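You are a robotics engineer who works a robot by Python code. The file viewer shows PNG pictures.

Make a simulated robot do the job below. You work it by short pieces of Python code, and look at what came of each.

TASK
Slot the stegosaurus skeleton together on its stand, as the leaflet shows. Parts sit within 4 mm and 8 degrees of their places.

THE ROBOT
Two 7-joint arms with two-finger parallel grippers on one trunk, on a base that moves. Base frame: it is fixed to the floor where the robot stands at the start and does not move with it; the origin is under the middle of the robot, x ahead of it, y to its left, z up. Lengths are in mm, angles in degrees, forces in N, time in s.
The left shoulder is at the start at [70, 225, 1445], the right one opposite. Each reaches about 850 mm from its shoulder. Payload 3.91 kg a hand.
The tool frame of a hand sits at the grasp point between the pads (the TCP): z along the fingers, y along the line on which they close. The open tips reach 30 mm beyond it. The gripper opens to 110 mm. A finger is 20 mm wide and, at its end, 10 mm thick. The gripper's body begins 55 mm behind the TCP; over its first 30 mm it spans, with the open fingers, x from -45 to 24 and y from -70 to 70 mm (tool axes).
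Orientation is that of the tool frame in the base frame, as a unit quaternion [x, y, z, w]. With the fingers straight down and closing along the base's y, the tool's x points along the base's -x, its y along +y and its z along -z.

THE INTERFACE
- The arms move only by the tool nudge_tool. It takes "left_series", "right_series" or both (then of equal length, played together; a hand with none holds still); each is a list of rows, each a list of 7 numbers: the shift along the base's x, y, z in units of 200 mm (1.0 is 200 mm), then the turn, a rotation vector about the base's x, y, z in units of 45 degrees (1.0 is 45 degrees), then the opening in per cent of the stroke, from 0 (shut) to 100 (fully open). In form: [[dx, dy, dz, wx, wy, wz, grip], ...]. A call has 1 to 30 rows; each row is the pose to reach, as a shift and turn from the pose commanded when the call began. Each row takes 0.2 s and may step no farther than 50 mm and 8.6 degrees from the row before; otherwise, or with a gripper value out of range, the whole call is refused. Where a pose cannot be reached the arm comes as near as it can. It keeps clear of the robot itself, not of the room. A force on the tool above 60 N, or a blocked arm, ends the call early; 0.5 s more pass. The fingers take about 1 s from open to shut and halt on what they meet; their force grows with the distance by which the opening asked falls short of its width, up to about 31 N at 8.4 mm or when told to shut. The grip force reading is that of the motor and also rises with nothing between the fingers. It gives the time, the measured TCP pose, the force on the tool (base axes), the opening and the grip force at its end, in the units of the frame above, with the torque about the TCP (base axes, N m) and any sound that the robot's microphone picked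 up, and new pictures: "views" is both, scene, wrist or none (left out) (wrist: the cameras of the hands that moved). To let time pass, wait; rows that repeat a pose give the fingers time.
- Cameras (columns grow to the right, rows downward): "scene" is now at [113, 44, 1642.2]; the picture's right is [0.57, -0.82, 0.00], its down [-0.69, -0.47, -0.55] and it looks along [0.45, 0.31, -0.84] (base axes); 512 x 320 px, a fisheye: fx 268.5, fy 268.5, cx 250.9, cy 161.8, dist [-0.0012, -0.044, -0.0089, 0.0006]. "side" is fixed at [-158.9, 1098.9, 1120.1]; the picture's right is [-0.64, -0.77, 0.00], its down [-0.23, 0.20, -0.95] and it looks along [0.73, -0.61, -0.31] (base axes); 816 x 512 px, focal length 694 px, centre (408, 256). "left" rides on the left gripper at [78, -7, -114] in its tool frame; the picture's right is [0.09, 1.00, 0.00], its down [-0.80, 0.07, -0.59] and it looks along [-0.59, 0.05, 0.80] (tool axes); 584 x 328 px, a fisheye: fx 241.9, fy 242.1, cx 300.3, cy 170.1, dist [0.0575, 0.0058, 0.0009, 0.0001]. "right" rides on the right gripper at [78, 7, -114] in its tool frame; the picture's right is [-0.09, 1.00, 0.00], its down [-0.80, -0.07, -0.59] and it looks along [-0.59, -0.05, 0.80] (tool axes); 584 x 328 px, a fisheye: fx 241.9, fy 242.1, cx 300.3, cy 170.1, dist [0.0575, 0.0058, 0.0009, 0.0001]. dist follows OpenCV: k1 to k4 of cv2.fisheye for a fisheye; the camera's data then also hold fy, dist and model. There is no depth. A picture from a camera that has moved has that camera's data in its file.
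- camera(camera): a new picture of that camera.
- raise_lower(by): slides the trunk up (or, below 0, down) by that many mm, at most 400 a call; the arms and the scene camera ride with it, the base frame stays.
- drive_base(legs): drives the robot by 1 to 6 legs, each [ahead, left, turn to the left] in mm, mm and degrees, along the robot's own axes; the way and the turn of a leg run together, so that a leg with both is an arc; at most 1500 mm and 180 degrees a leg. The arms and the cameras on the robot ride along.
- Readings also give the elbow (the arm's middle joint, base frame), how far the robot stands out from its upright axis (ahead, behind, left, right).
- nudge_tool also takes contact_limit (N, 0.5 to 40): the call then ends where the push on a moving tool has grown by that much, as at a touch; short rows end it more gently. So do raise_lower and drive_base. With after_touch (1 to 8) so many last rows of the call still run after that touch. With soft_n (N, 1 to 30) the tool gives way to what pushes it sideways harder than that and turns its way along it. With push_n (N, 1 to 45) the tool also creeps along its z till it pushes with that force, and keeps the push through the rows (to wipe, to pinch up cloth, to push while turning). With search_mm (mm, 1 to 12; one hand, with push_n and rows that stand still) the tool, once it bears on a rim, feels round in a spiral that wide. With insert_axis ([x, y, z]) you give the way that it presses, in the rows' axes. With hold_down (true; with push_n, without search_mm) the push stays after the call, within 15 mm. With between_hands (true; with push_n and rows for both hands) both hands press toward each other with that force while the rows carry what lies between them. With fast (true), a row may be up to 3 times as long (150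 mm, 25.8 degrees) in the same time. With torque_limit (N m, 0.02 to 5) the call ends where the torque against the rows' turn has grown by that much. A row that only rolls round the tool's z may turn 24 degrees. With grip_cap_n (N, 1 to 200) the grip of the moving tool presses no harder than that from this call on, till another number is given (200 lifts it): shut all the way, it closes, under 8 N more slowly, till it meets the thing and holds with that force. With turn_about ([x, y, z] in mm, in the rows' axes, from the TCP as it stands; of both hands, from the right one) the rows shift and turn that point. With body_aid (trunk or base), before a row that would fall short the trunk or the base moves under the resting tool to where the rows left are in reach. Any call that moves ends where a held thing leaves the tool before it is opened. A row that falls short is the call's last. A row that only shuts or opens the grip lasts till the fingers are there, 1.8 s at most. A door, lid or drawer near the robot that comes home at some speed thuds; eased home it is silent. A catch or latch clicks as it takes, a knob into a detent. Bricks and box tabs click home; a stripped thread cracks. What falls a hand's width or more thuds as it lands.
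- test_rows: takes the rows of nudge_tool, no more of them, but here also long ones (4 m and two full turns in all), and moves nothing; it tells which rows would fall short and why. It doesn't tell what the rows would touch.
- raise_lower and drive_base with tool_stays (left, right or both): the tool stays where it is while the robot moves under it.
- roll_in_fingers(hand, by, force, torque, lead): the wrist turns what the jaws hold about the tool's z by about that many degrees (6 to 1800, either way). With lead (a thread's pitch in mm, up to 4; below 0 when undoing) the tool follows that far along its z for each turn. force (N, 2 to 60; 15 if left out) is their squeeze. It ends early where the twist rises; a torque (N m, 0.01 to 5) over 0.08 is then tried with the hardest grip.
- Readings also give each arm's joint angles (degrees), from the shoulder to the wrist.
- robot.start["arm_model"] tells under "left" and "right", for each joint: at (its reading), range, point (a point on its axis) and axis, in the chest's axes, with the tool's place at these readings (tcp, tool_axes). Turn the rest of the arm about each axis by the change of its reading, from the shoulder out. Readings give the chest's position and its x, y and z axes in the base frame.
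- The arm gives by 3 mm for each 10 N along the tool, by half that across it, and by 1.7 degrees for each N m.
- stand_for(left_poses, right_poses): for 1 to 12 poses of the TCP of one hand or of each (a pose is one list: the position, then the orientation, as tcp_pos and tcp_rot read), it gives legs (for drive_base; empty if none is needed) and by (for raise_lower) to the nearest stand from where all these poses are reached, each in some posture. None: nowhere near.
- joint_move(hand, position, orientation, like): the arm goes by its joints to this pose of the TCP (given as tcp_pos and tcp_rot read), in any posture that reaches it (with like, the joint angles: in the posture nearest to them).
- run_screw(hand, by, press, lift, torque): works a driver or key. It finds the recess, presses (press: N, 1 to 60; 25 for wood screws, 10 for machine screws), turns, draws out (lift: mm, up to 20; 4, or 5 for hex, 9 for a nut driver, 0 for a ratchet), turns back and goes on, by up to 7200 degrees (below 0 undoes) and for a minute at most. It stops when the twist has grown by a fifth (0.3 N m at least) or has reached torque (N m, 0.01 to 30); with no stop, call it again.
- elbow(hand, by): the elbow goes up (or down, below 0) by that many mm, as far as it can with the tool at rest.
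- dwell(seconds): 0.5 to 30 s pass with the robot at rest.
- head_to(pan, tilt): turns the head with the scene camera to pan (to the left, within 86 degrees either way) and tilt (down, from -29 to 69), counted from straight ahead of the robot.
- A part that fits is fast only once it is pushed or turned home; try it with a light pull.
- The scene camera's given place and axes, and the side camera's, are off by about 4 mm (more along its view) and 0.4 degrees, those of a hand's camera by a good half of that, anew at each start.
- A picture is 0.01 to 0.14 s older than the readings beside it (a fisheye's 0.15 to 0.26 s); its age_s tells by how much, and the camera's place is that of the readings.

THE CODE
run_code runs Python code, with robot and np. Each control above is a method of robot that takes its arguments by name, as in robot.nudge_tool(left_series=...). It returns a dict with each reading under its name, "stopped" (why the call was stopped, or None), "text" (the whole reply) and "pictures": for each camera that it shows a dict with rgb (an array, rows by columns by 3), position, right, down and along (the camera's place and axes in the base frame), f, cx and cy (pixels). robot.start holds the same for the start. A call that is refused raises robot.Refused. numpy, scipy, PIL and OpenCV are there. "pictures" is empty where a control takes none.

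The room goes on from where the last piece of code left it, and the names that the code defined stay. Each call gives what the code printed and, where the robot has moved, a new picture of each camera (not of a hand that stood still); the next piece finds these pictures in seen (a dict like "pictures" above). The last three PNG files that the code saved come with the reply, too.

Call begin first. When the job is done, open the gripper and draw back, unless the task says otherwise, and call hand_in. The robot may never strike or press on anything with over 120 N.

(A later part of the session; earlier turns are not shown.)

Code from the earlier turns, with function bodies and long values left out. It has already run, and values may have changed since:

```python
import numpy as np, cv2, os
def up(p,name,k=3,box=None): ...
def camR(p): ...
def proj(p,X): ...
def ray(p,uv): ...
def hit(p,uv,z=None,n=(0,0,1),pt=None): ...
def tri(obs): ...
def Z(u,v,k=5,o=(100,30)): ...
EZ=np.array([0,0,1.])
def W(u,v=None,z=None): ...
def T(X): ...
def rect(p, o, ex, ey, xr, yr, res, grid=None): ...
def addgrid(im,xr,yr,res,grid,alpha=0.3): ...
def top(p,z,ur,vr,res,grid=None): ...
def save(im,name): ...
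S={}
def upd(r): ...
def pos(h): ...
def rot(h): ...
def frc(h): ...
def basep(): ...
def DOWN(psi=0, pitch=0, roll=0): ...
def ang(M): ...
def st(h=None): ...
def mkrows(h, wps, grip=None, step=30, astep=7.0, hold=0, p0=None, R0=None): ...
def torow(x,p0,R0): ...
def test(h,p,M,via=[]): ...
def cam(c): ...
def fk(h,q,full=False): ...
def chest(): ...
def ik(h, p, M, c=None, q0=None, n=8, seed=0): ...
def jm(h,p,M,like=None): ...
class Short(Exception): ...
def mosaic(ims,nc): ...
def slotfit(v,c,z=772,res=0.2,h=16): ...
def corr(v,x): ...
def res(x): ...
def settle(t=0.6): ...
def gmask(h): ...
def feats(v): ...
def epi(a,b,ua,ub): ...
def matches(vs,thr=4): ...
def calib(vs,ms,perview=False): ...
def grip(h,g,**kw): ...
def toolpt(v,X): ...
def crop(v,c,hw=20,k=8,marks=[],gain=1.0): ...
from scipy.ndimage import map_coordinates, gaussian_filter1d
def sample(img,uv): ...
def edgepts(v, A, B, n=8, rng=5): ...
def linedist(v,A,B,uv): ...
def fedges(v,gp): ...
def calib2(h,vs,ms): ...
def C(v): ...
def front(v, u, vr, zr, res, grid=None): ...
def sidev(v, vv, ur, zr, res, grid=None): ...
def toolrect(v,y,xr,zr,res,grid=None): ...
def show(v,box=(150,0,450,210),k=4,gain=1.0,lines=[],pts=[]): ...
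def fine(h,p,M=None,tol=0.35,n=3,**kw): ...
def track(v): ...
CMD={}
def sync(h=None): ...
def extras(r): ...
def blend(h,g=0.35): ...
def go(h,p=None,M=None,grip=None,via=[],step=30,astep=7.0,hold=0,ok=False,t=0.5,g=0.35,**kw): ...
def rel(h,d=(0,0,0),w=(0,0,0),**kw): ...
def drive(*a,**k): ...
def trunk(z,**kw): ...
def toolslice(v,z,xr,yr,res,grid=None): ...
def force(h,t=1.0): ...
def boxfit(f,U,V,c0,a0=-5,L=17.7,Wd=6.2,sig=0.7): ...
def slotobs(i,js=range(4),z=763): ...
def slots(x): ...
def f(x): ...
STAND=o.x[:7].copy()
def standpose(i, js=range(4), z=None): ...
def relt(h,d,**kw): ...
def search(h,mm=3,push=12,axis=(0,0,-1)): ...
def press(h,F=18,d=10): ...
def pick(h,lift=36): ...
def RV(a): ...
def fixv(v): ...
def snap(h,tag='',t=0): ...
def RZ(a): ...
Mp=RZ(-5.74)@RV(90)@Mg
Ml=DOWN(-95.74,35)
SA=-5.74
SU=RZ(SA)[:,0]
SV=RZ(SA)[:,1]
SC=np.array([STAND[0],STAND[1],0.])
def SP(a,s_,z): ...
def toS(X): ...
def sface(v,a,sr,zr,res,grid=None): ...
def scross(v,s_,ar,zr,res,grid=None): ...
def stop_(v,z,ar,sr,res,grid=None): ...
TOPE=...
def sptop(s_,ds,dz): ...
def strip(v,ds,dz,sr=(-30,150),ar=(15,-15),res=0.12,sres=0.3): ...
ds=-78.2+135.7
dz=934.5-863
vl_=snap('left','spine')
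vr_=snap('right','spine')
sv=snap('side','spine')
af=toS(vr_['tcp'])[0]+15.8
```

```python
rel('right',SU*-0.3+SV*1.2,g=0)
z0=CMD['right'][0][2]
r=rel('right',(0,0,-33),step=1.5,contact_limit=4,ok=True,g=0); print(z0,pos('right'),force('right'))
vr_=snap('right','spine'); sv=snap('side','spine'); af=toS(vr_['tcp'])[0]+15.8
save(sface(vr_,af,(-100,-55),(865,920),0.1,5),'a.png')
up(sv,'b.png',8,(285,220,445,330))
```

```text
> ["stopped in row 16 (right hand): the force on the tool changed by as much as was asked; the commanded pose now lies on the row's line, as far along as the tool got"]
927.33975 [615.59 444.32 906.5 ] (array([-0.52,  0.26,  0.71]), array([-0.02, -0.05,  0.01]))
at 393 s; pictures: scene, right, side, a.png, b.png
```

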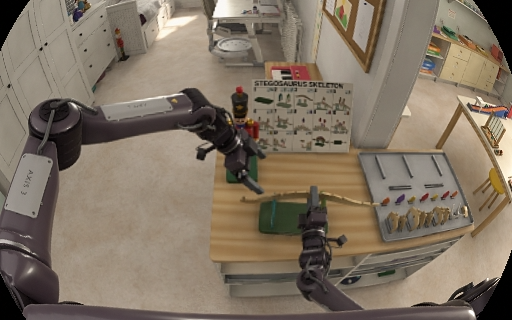

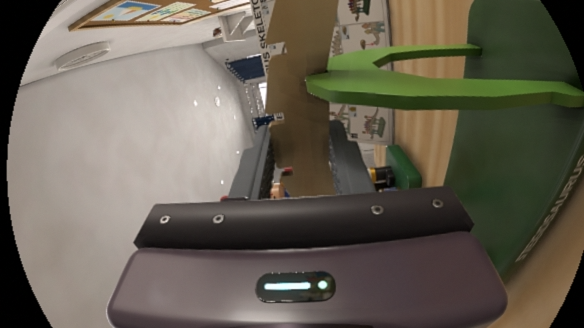

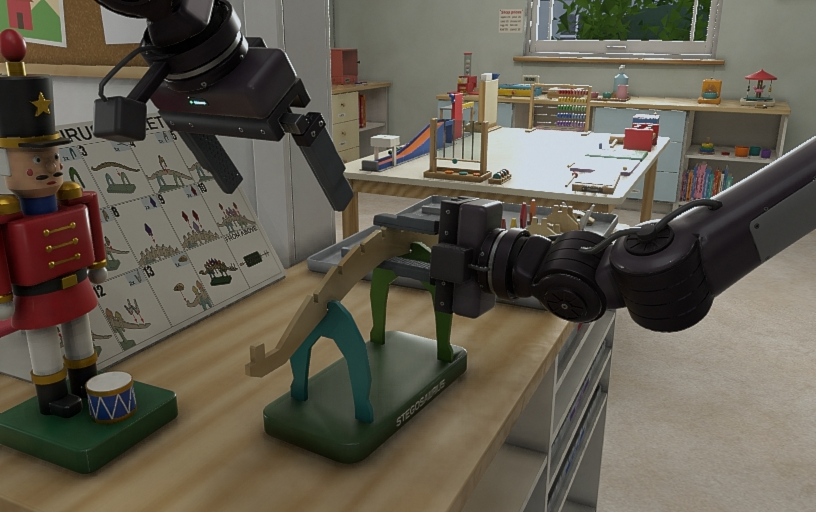

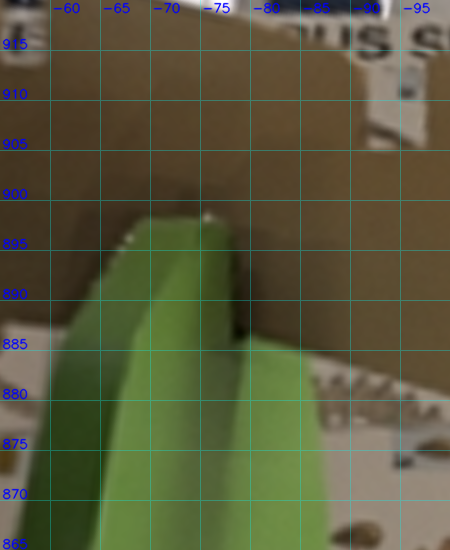

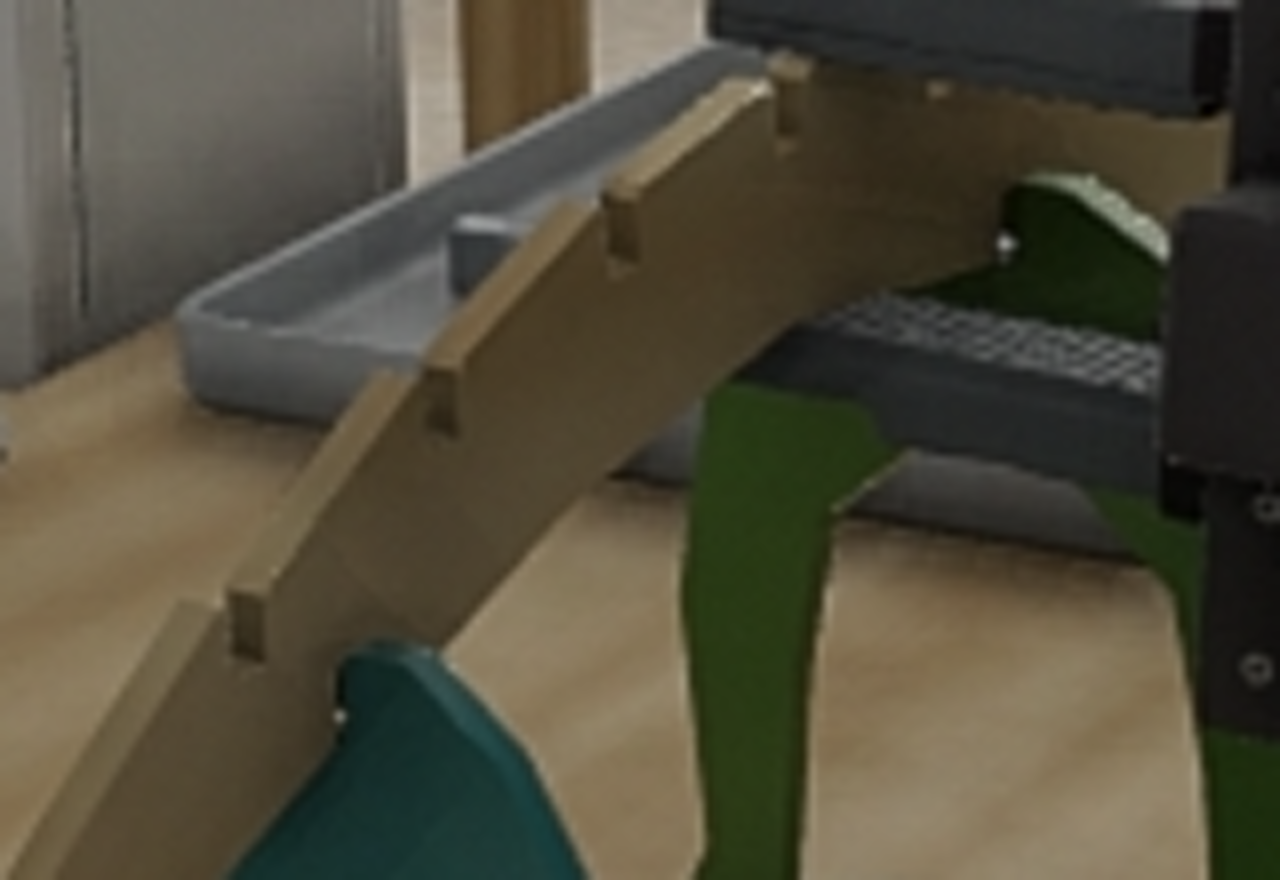

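```python
def compl(h,Fmax=10,dz=1.0,n=14,k=0.25,log=True):
    for i in range(n):
        F,Tq=force(h,0.5)
        if log: print(i,'z cmd %.1f read %.1f'%(CMD[h][0][2],pos(h)[2]),'F(a,s,z)',np.array([F@SU,F@SV,F[2]]),'T',np.array([Tq@SU,Tq@SV,Tq[2]]))
        if F[2]>Fmax: return True
        d=np.clip(F*k,-.6,.6); d[abs(F)<0.5]=0; d[2]=-dz
        p,M=CMD[h]; go(h,p+d,M,t=0)
    return False
compl('right',10)
sv=snap('side','spine'); up(sv,'b.png',8,(285,220,445,330))
```

```text
0 z cmd 906.5 read 906.5 F(a,s,z) [-0.79  0.07  0.66] T [-0.03 -0.03  0.  ]
1 z cmd 905.5 read 905.5 F(a,s,z) [-0.05 -0.08 -0.63] T [ 0.02  0.03 -0.02]
2 z cmd 904.5 read 905.7 F(a,s,z) [-0.28 -0.01 -0.29] T [-0.   -0.03  0.02]
3 z cmd 903.5 read 904.3 F(a,s,z) [-0.19 -0.24 -1.  ] T [ 0.    0.   -0.03]
4 z cmd 902.5 read 902.6 F(a,s,z) [-0.51  0.43 -0.39] T [-0.01  0.   -0.02]
5 z cmd 901.5 read 902.5 F(a,s,z) [-0.36  0.28 -0.15] T [-0.01  0.    0.  ]
6 z cmd 900.5 read 902.2 F(a,s,z) [-0.3  -0.1  -0.62] T [-0.01  0.    0.03]
7 z cmd 899.5 read 898.9 F(a,s,z) [-0.43  0.01 -0.64] T [0.04 0.01 0.01]
8 z cmd 898.5 read 898.4 F(a,s,z) [-0.08  0.19 -0.9 ] T [-0.03  0.02 -0.02]
9 z cmd 897.5 read 897.8 F(a,s,z) [-0.36 -0.13 -0.23] T [0.05 0.02 0.01]
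10 z cmd 896.5 read 897.9 F(a,s,z) [-0.43 -0.19  1.54] T [ 0.12 -0.01 -0.02]
11 z cmd 895.5 read 897.9 F(a,s,z) [-1.67  0.13  3.35] T [0.14 0.01 0.05]
12 z cmd 894.5 read 897.7 F(a,s,z) [-1.21  0.    4.29] T [ 0.17 -0.03 -0.06]
13 z cmd 893.5 read 897.5 F(a,s,z) [-1.36 -0.2   6.15] T [ 0.17 -0.07 -0.03]
at 406 s; pictures: scene, right, side, b.png
```

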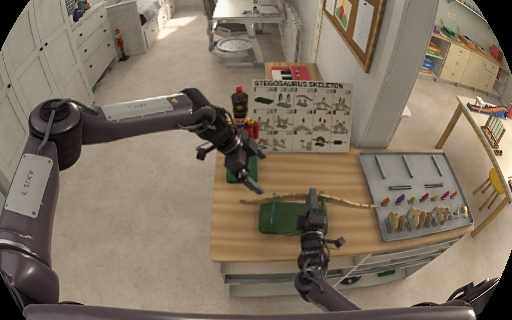

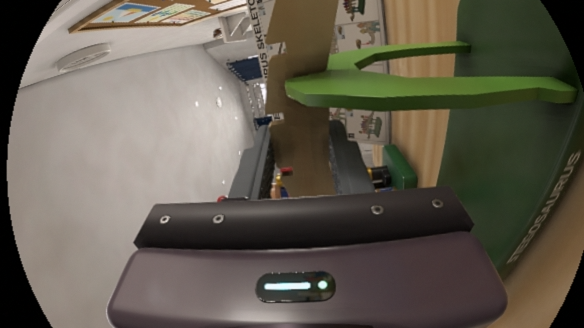

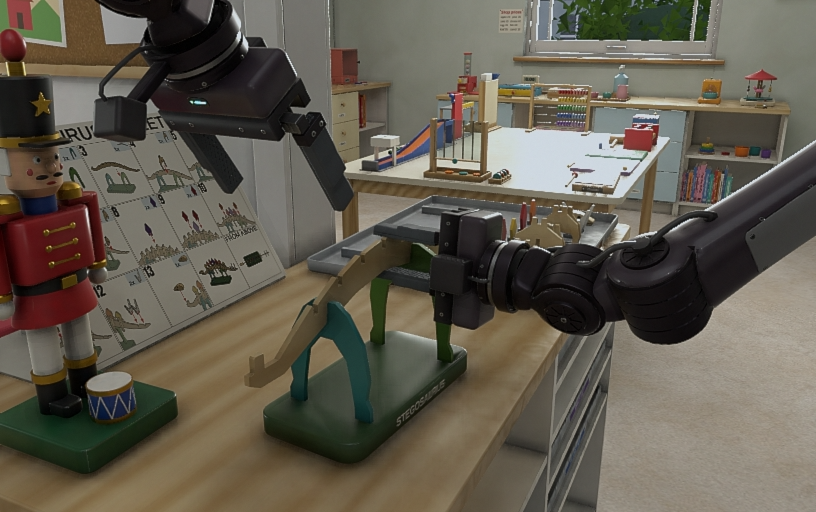

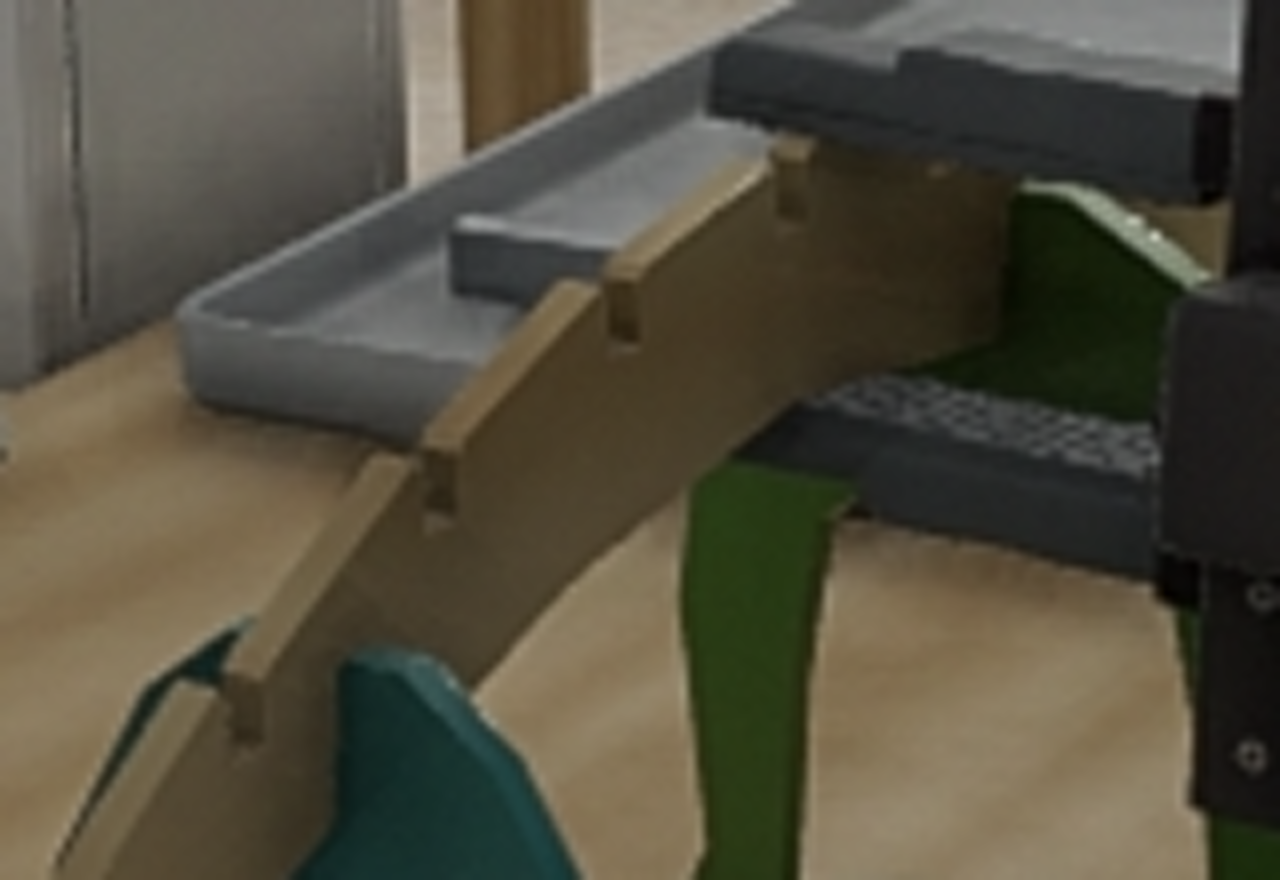

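```python
rel('right',(0,0,4.5),g=0); print(force('right'))
grip('right',50); print(force('right'))
v5=snap('right','spine')
rel('right',-SU*70,step=10,contact_limit=4)
v6=snap('right','spine'); sv=snap('side','spine'); up(sv,'b.png',4,(230,200,560,430))
go('left',(600,760,1130),DOWN(-60,25))
rel('right',(-30,0,60))
v7=snap('right','spine')
```

```text
(array([ 0.39, -0.06,  0.47]), array([ 0.1 ,  0.01, -0.06]))
(array([-0.16,  0.12,  0.27]), array([-0.02, -0.01,  0.  ]))
at 419 s; pictures: scene, right, left, side, b.png
```

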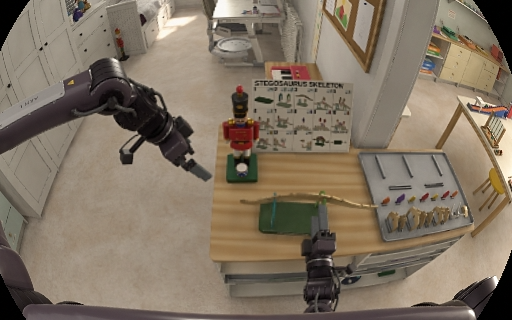

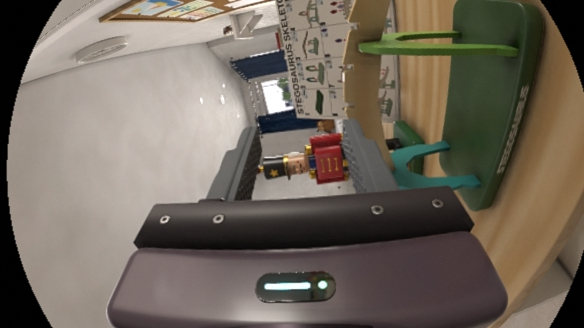

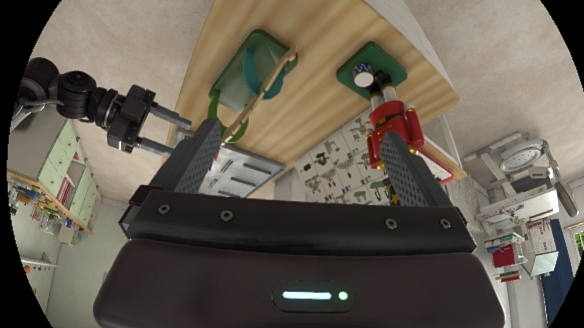

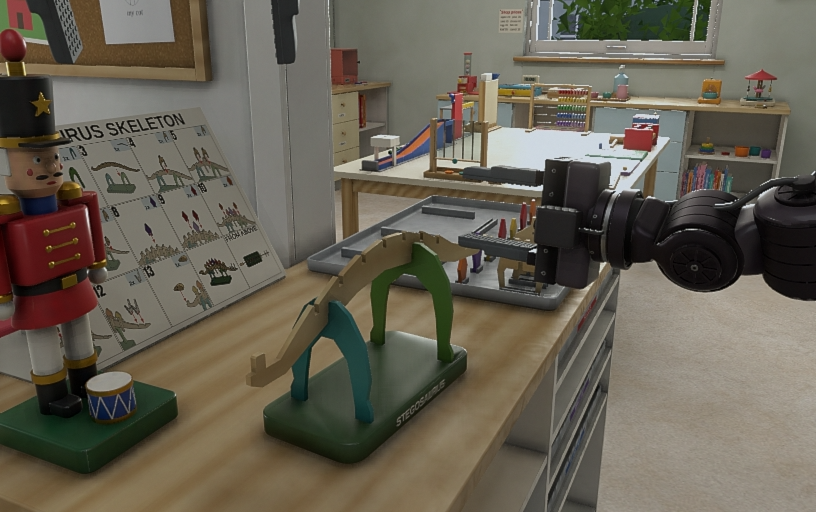

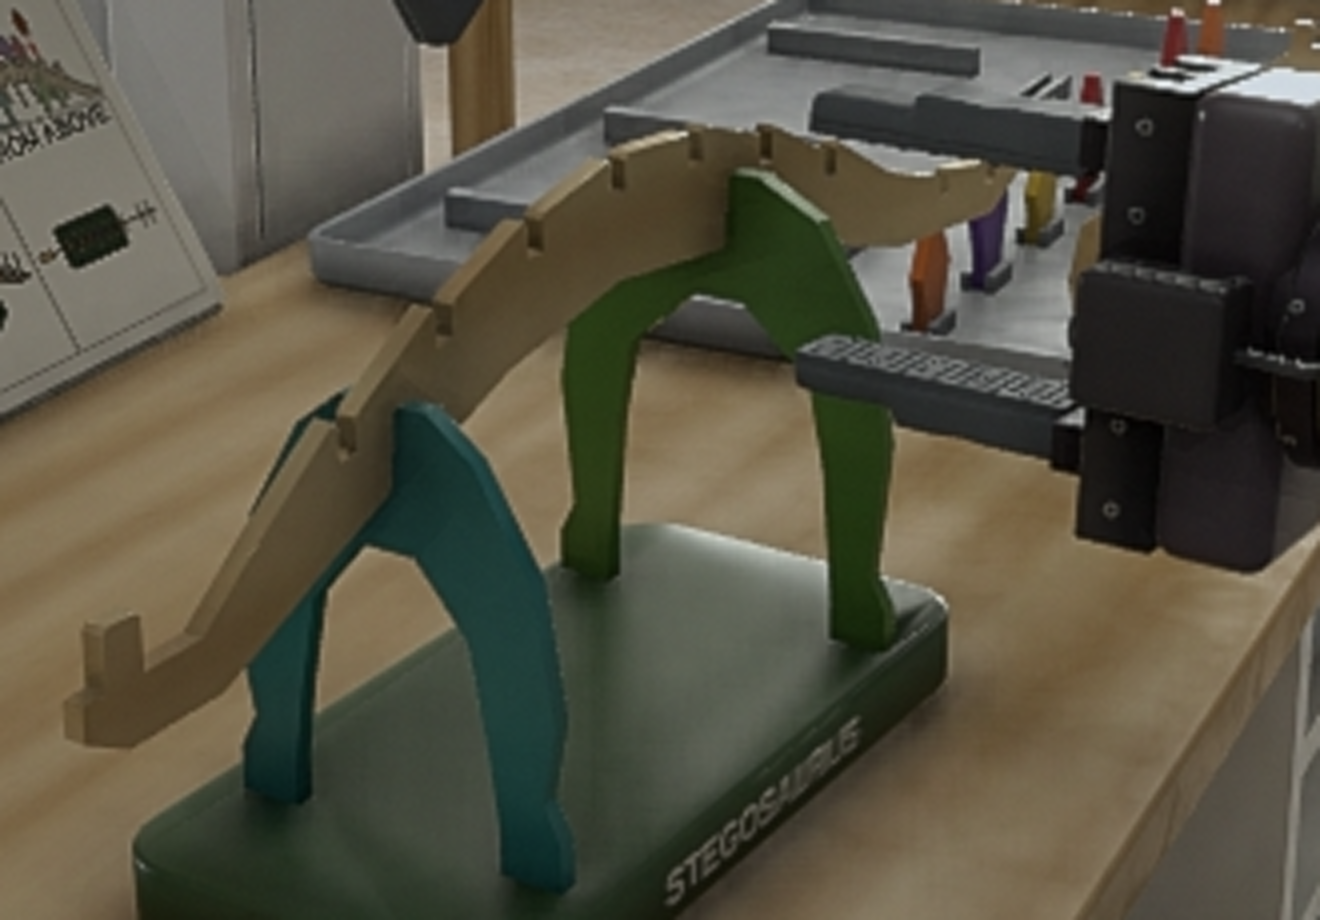

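```python
go('right',(560,440,1120),Mp); st('right')
def simj(h,q1):
    q0=np.array(S[h+'_joint angles']); cp,Cm=chest()
    for a in np.linspace(0,1,8):
        P,M,pts=fk(h,q0+(np.array(q1)-q0)*a,True); print((cp+Cm@P).round(),(cp+Cm@pts[3]).round(),(cp+Cm@pts[5]).round())
pt,Mt=(560,400,1100),DOWN(0,15)
sol=ik('right',pt,Mt,q0=[88,67,-94,117,-75,-14,138],n=1); q1=sol[0][1]; print(q1); simj('right',q1)
save(mosaic([top(C(i),805,(520,720),(-350,160),0.35,20) for i in (9,)]+[top(C(i),805,(520,720),(-350,160),0.35,20) for i in (10,)],1),'a.png')
```

```text
right pos [ 561.81  441.31 1120.1 ] ang [ -5.27  89.41 -85.05] F [-0.71 -0.11  0.1 ] grip 55.1 0.0 q [-16.4, 31.3, -36.4, 125.0, 49.5, -11.7, -78.1] elb [  90.31  270.29 1113.4 ]
base [ 83.48 638.1   -0.5 ] chest z 1368.2 stopped None
[ 106.36   55.05 -112.12  114.67  -70.33   -7.85  147.23]
[ 558.  439. 1120.] [  90.  266. 1111.] [ 369.  458. 1119.]
[ 581.  573. 1177.] [ 167.  252. 1113.] [ 404.  508. 1152.]
[ 556.  675. 1198.] [ 237.  238. 1137.] [ 422.  543. 1176.]
[ 520.  725. 1173.] [ 294.  224. 1180.] [ 434.  556. 1188.]
[ 503.  712. 1123.] [ 333.  210. 1236.] [ 450.  545. 1196.]
[ 516.  642. 1078.] [ 351.  197. 1298.] [ 473.  512. 1210.]
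[ 543.  530. 1067.] [ 349.  184. 1359.] [ 497.  461. 1238.]
[ 560.  400. 1100.] [ 329.  172. 1413.] [ 511.  400. 1284.]
at 422 s; pictures: scene, right, side, a.png
```

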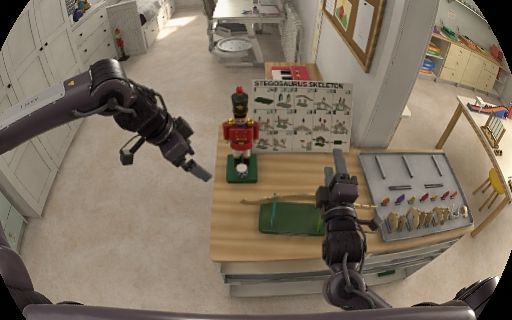

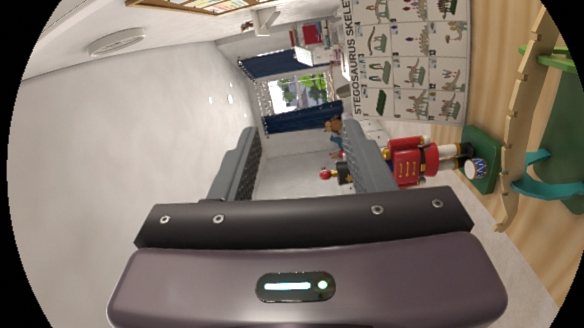

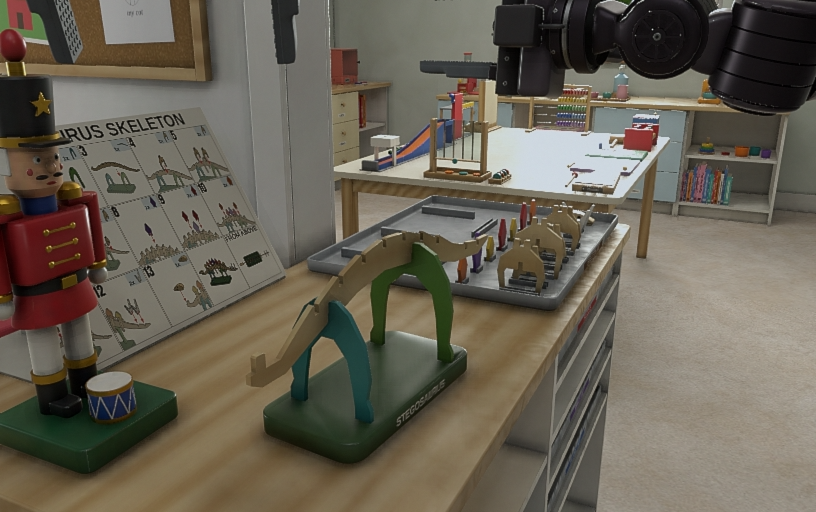

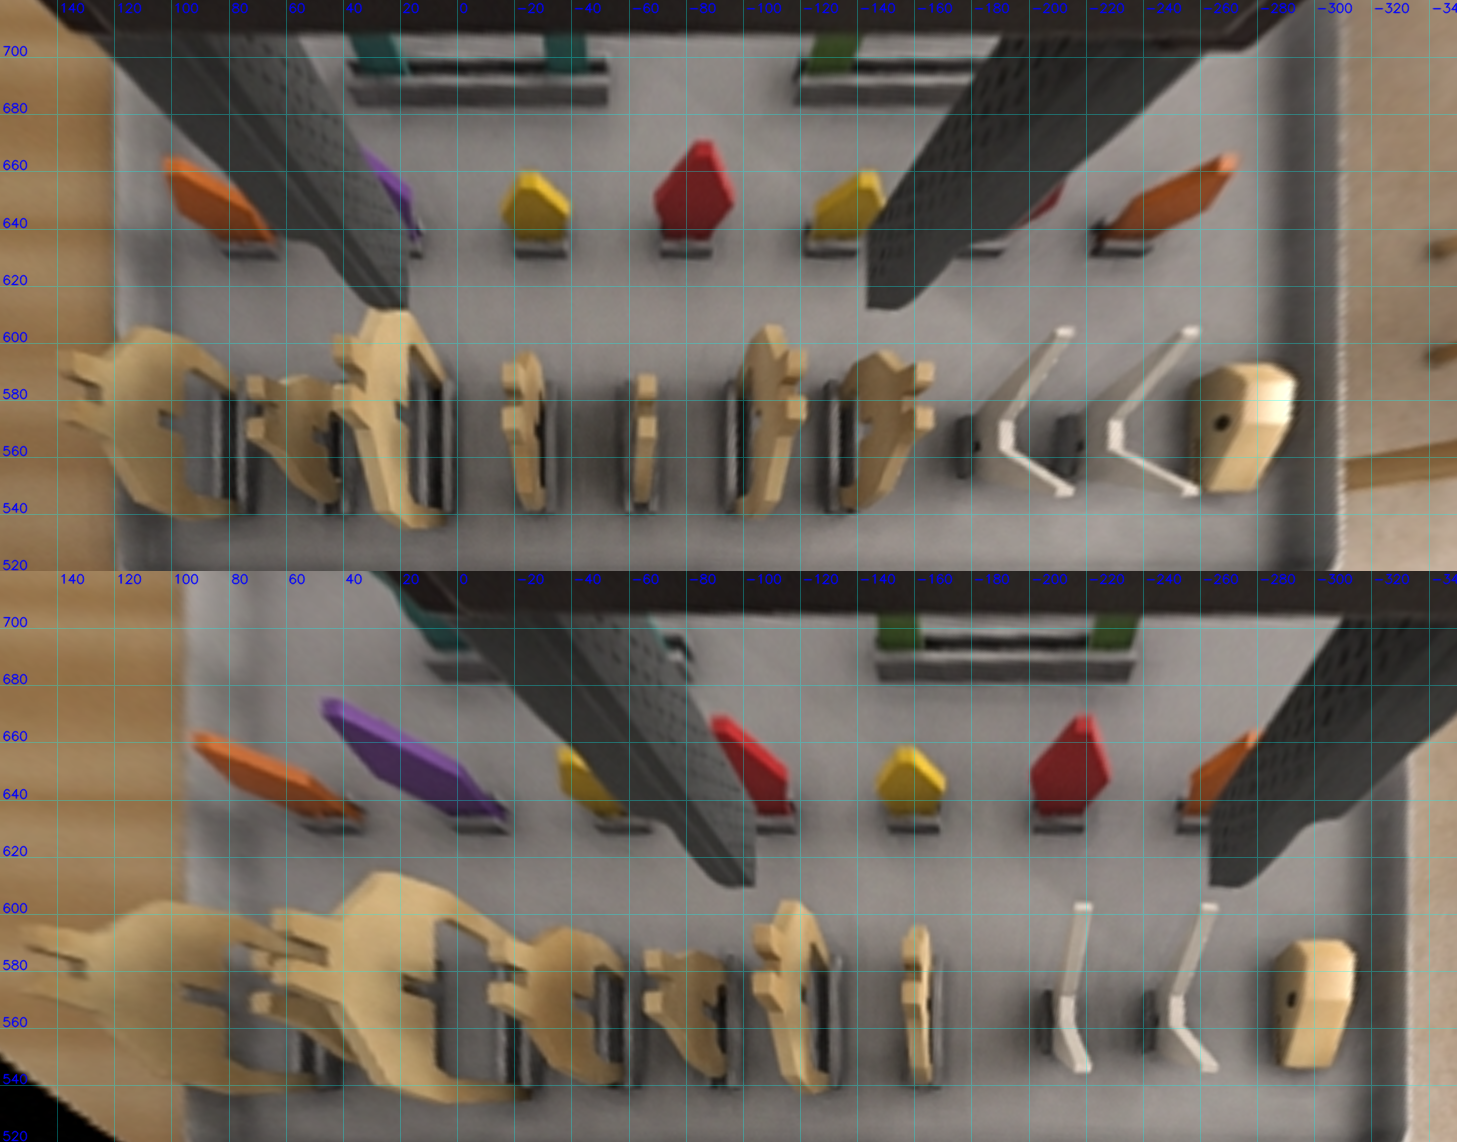

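```python
go('left',(540,980,1150),DOWN(0,20))
r=jm('right',pt,Mt,like=q1); settle(); sync(); st()
RV_=[121,74,27.5,-19,-65.5,-112,-158.5]
ims=[]
for k,vv in enumerate(RV_):
    best=[(9,-3),(9,-3),(9,-3),(10,-3),(10,-3),(8,3),(9,3)][k]
    ims.append(sidev(C(best[0]),vv+best[1],(520,630),(735,850),0.28,10))
save(mosaic(ims,4),'a.png')
```

```text
left pos [ 538.61  979.33 1150.9 ] ang [-0.16 20.07  0.12] F [ 0.01 -0.45  0.8 ] grip 110.0 0.0 q [116.1, 81.7, -111.2, 122.0, -76.7, -7.6, 129.9] elb [ 222.25 1156.87 1391.5 ]
right pos [ 559.75  398.78 1098.7 ] ang [ 0.22 14.81 -0.09] F [-0.01  0.45 -0.2 ] grip 55.1 0.1 q [102.4, 56.8, -107.4, 115.2, -72.6, -9.4, 146.0] elb [ 321.69  167.17 1404.2 ]
base [ 83.48 638.1   -0.5 ] chest z 1370.4 stopped None
at 431 s; pictures: scene, right, left, side, a.png
```

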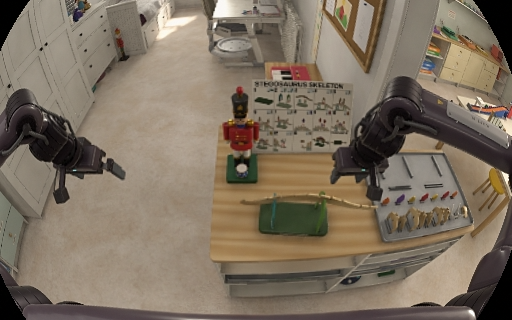

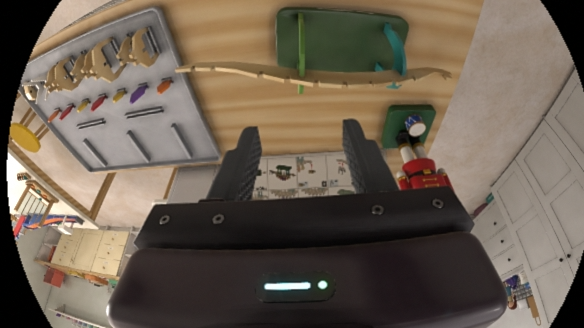

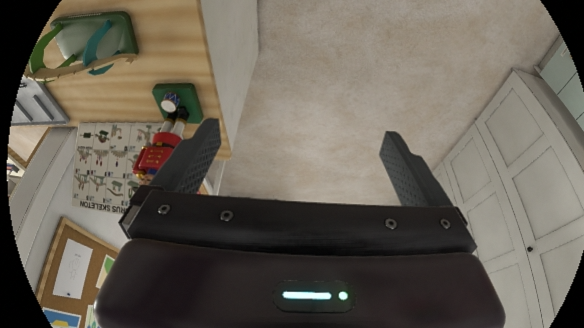

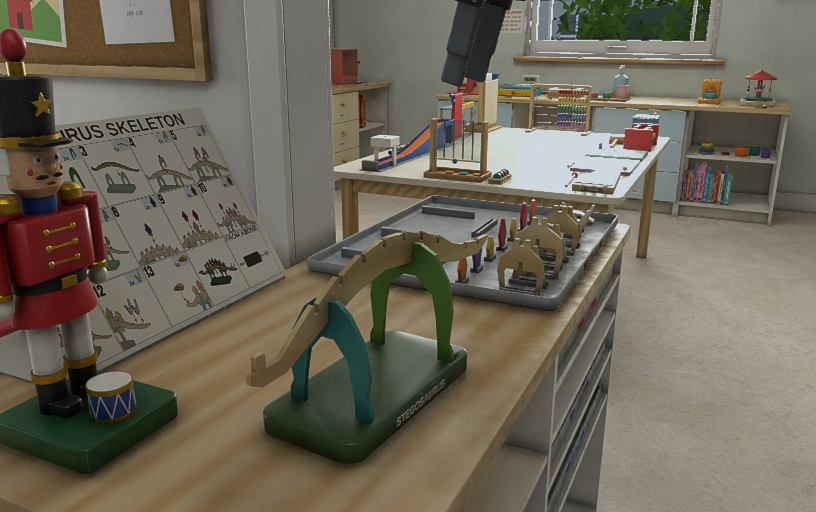

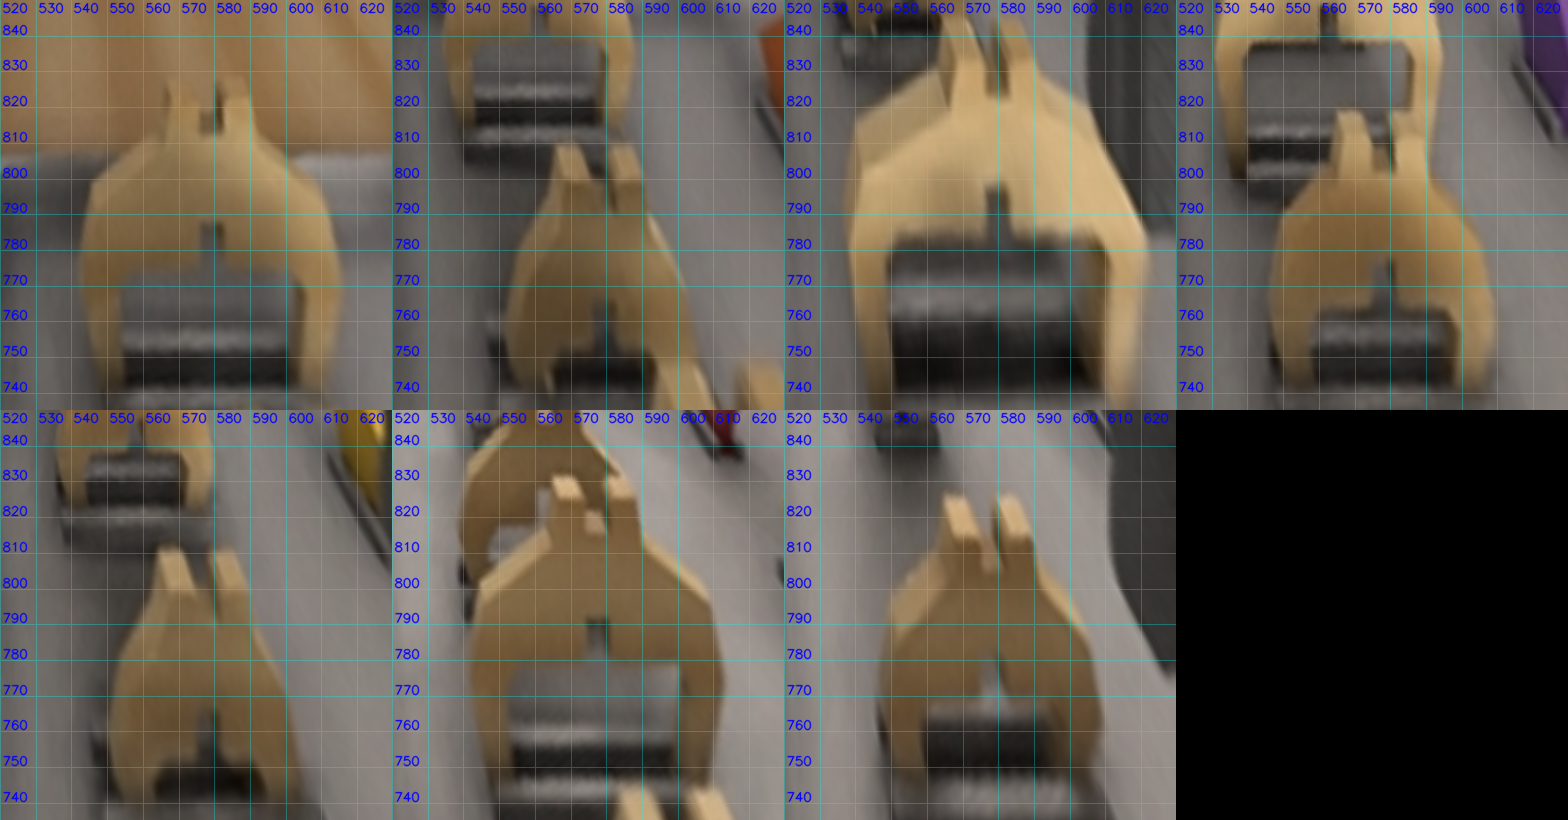

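```python
RIB={0:(118.5,824),1:(72.3,801),2:(26.1,835),3:(-20.1,812),4:(-66.3,801),5:(-112.5,824),6:(-158.7,812)}
SLOT={1:(94.3,870),2:(56.6,886),3:(18.7,897),4:(-19.0,903),5:(-57.0,901),6:(-95.0,892.5),7:(-133.0,878.5),8:(-209.0,853),9:(-243.0,849)}
drive(150,670)
SPS=[]
for s_,z in[(-19,1000),(60,985),(-110,985),(-200,950)]:
    go('right',SP(0,s_,z),DOWN(SA),grip=100); SPS.append(snap('right','spine')['id'])
print(SPS)
save(np.vstack([sface(i,-3,(-290,200),(830,925),0.33,20) for i in SPS]),'b.png')
go('right',(600,400,1080),DOWN(0),grip=24)
drive(150,250)
go('right',(578.5,26.1,885),DOWN(0),via=[((578.5,26.1,1000),DOWN(0))])
v=snap('right','rib'); print(v['id'],v['tcp'])
save(toolslice(v,v['tcp'][2]-835,(-30,60),(25,-25),0.12,5),'a.png')
```

```text
[104, 105, 106, 107]
108 [577.25  29.4  885.74]
at 450 s; pictures: scene, right, left, side, b.png, a.png
```

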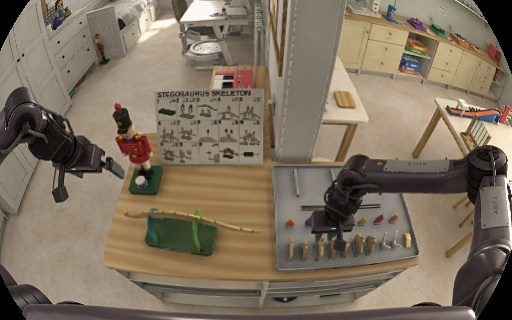

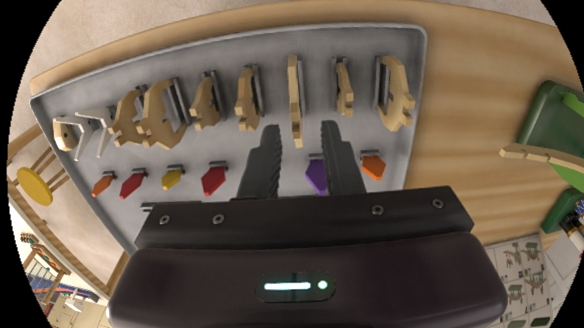

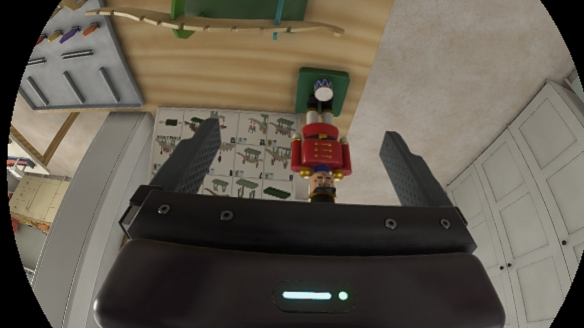

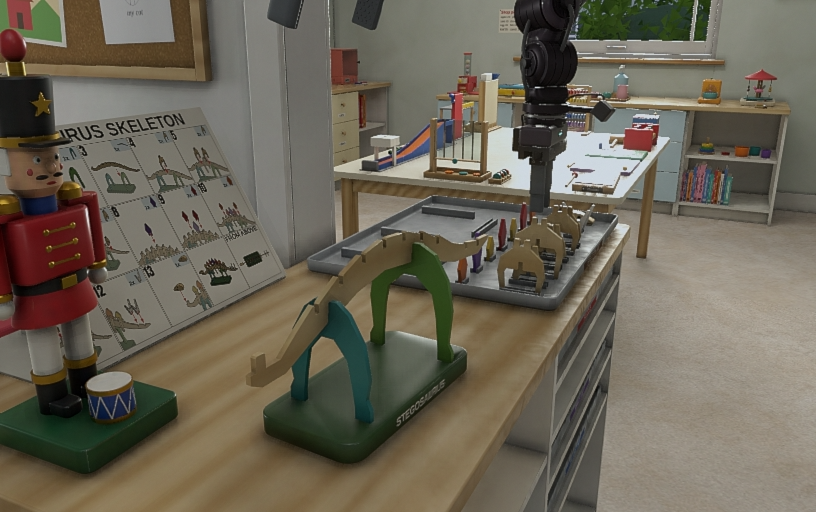

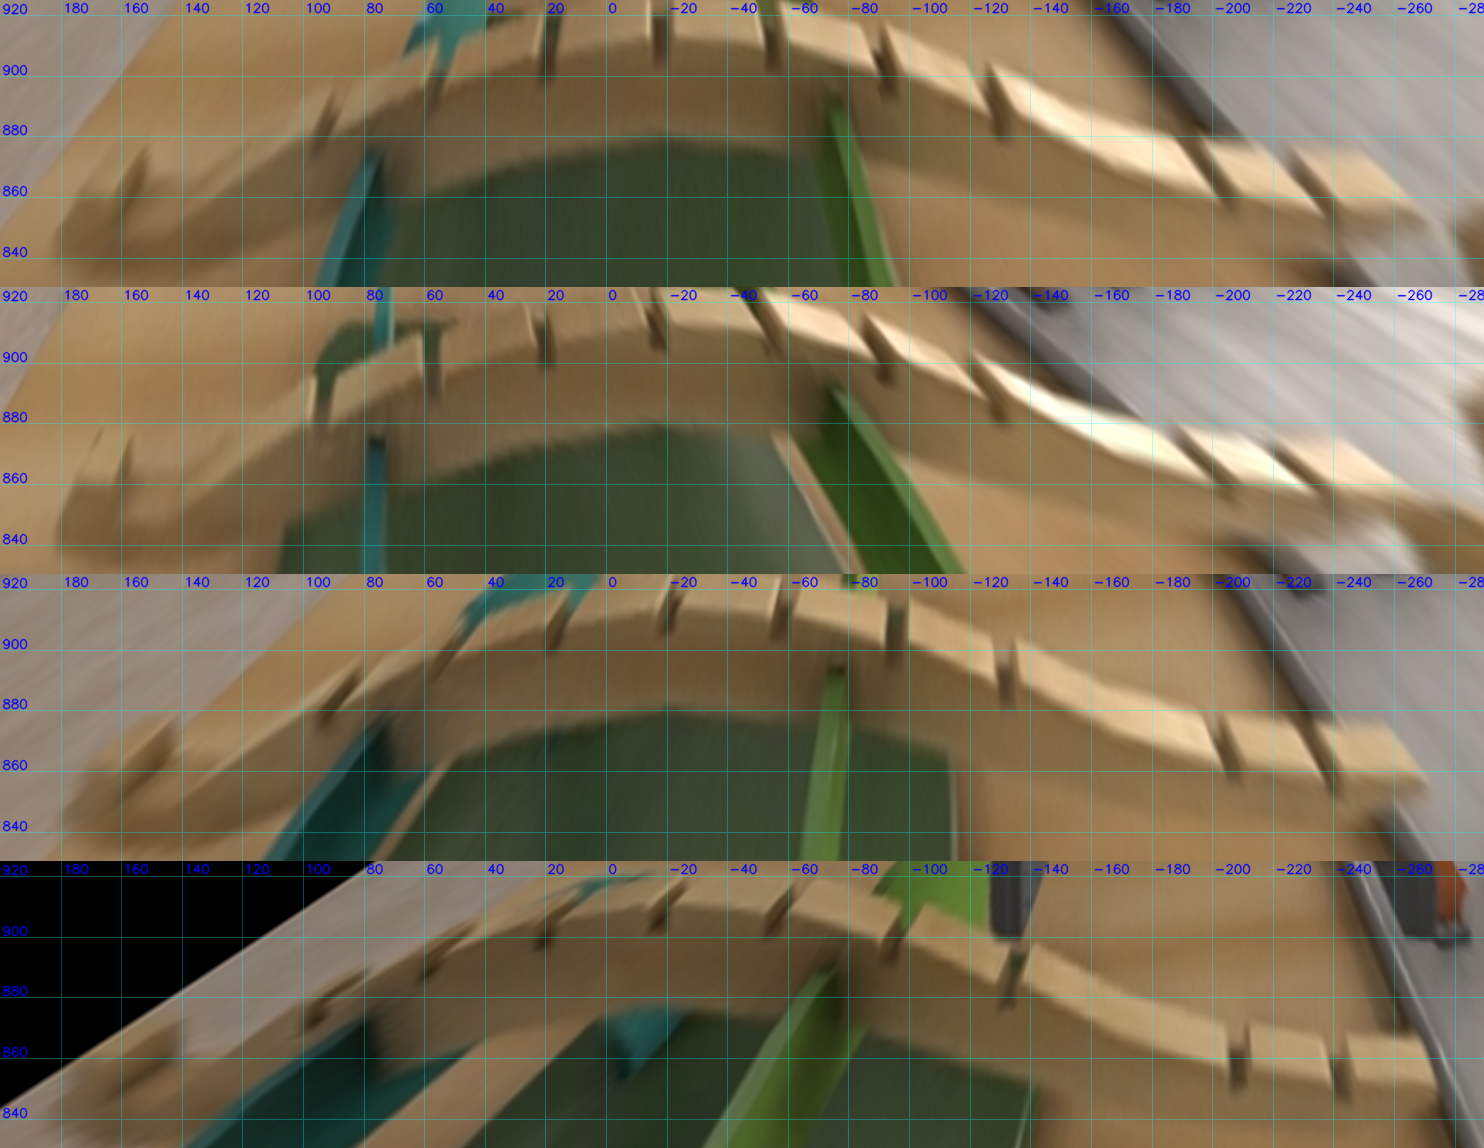

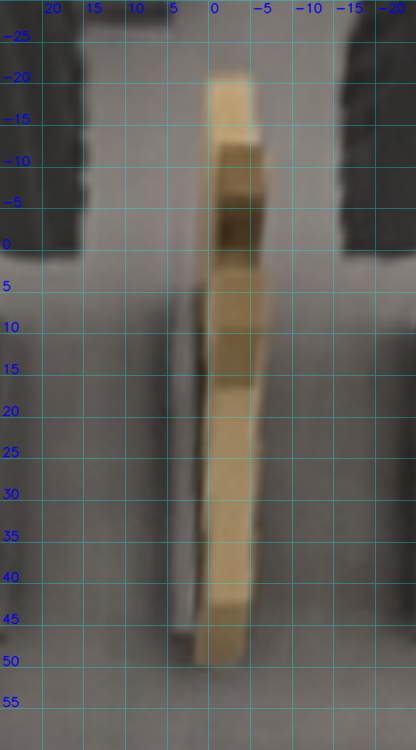

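```python
def ycent(v,z,xr,col='wood',yr=(-14,14)):
    im=toolslice(v,z,xr,yr,0.1).astype(float); pr=im.mean(0)
    f=(pr.max(1)-pr.min(1))/(pr.max(1)+1) if col!='white' else pr.mean(1)
    ys=yr[0]+0.1*np.arange(len(f)); f=gaussian_filter1d(f,3)
    thr=(np.percentile(f,20)+np.percentile(f,92))/2; m=f>thr
    from scipy.ndimage import label
    lb,n=label(m); k=np.argmax([(lb==i).sum() for i in range(1,n+1)])+1; y=ys[lb==k]
    return y.min(),y.max()
def grab(h,top_,depth,yaw,xr=(-10,-7),dx=0,col='wood'):
    v=snap(h,'pre'); a,b=ycent(v,v['tcp'][2]-top_,xr,col); print('edges',round(a,1),round(b,1))
    if not 4.5<b-a<11 or abs(a+3)>6: raise Short('check part')
    relt(h,(dx,a+3,0)); p=CMD[h][0].copy(); p[2]=top_+30-depth
    go(h,p,DOWN(yaw),contact_limit=3,step=8)
    v=snap(h,'pre'); a,b=ycent(v,v['tcp'][2]-top_,xr,col,yr=(-9,9)); print('edges',round(a,1),round(b,1),v['tcp'])
    if abs(a+3)>0.9 and abs(a+3)<3: relt(h,(0,a+3,0))
    return pick(h,40)
vh=grab('right',835,22,0,dx=-1.7)
def carry(s_,z,yaw=SA,bv=None,a=0):
    p=CMD['right'][0].copy(); p[2]=1075
    go('right',p,None,step=22)
    tgt=SP(a,s_,0); drive(150,tgt[1]+215 if bv is None else bv)
    go('right',SP(a,s_,1075),DOWN(yaw),step=22)
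    go('right',SP(a,s_,z),DOWN(yaw),step=12,contact_limit=3)
def ribhover(k,depth): return SLOT[k][1]+10+48.5+(30-depth)+16
carry(SLOT[4][0],ribhover(4,22))
v=snap('right','rib'); sv=snap('side','rib'); print(v['id'],toS(v['tcp']),ang(v['R']))
save(mosaic([toolslice(u,8,(-25,55),(15,-15),0.1,5) for u in(vh,v)]+[toolslice(v,v['tcp'][2]-912,(-25,55),(50,-50),0.1,5)],3)[:,:],'a.png')
up(sv,'b.png',8,(340,150,470,270))
```

```text
edges -6.8 0.4
edges -2.2 3.8 [579.42  24.19 843.83]
grip 5.6 31.5 [-0.07  0.14  0.  ]
[ 0.08  0.25 -0.06]
112 [ -0.64 -19.03 984.98] [-6.03  0.34 -0.03]
at 474 s; pictures: scene, right, left, side, b.png
```

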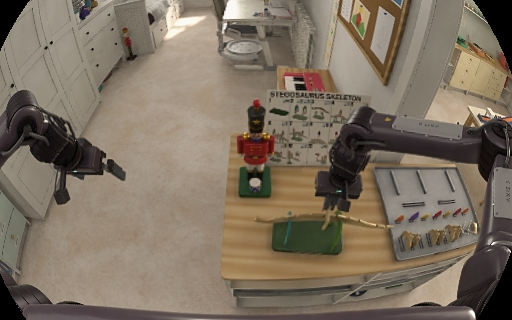

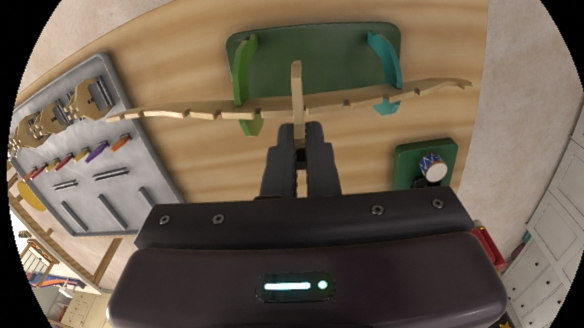

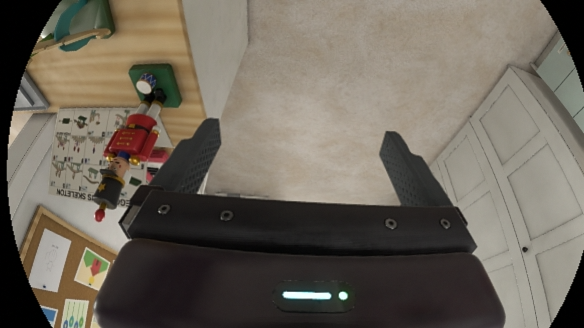

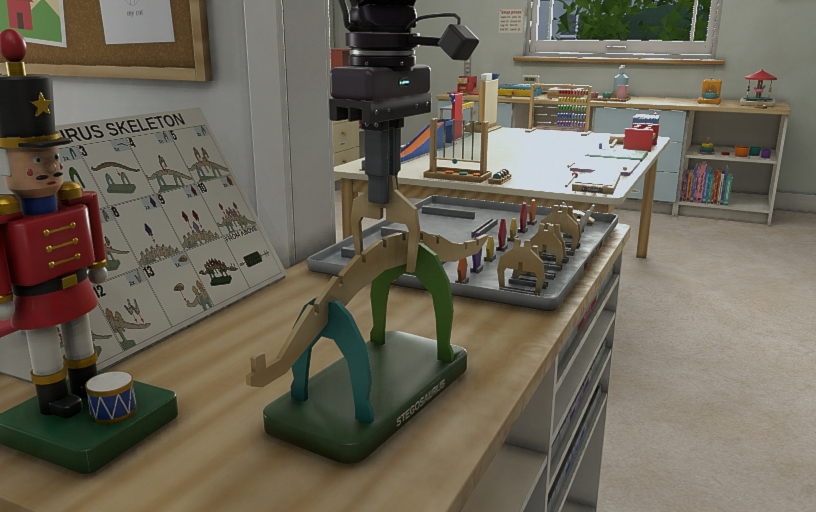

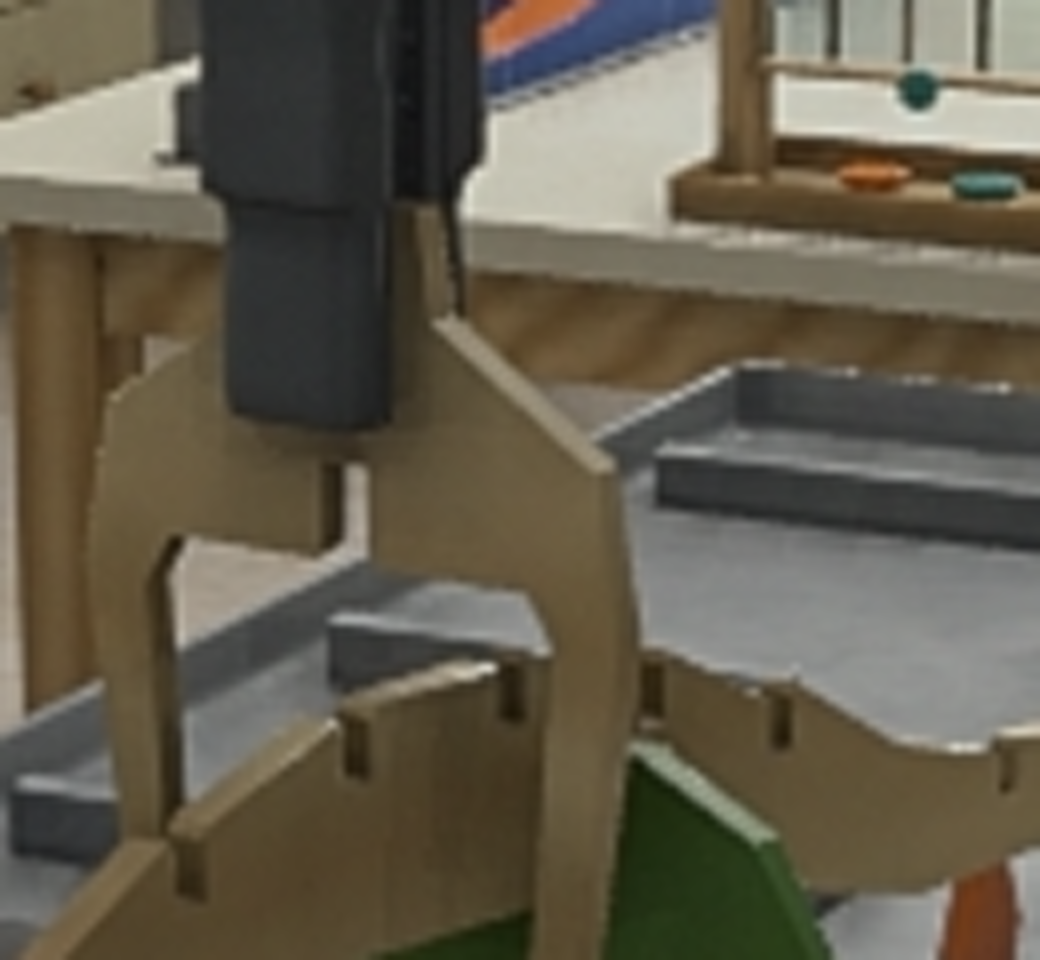

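```python
def hs(ims):
    h=max(i.shape[0] for i in ims); return np.hstack([np.pad(i,((0,h-i.shape[0]),(0,4),(0,0))) for i in ims])
save(hs([toolslice(u,8,(-25,55),(12,-12),0.11,5) for u in(vh,v)]+[toolslice(v,v['tcp'][2]-909,(-25,55),(50,-50),0.11,5)]),'a.png')
```

```text
at 474 s; pictures: a.png
```

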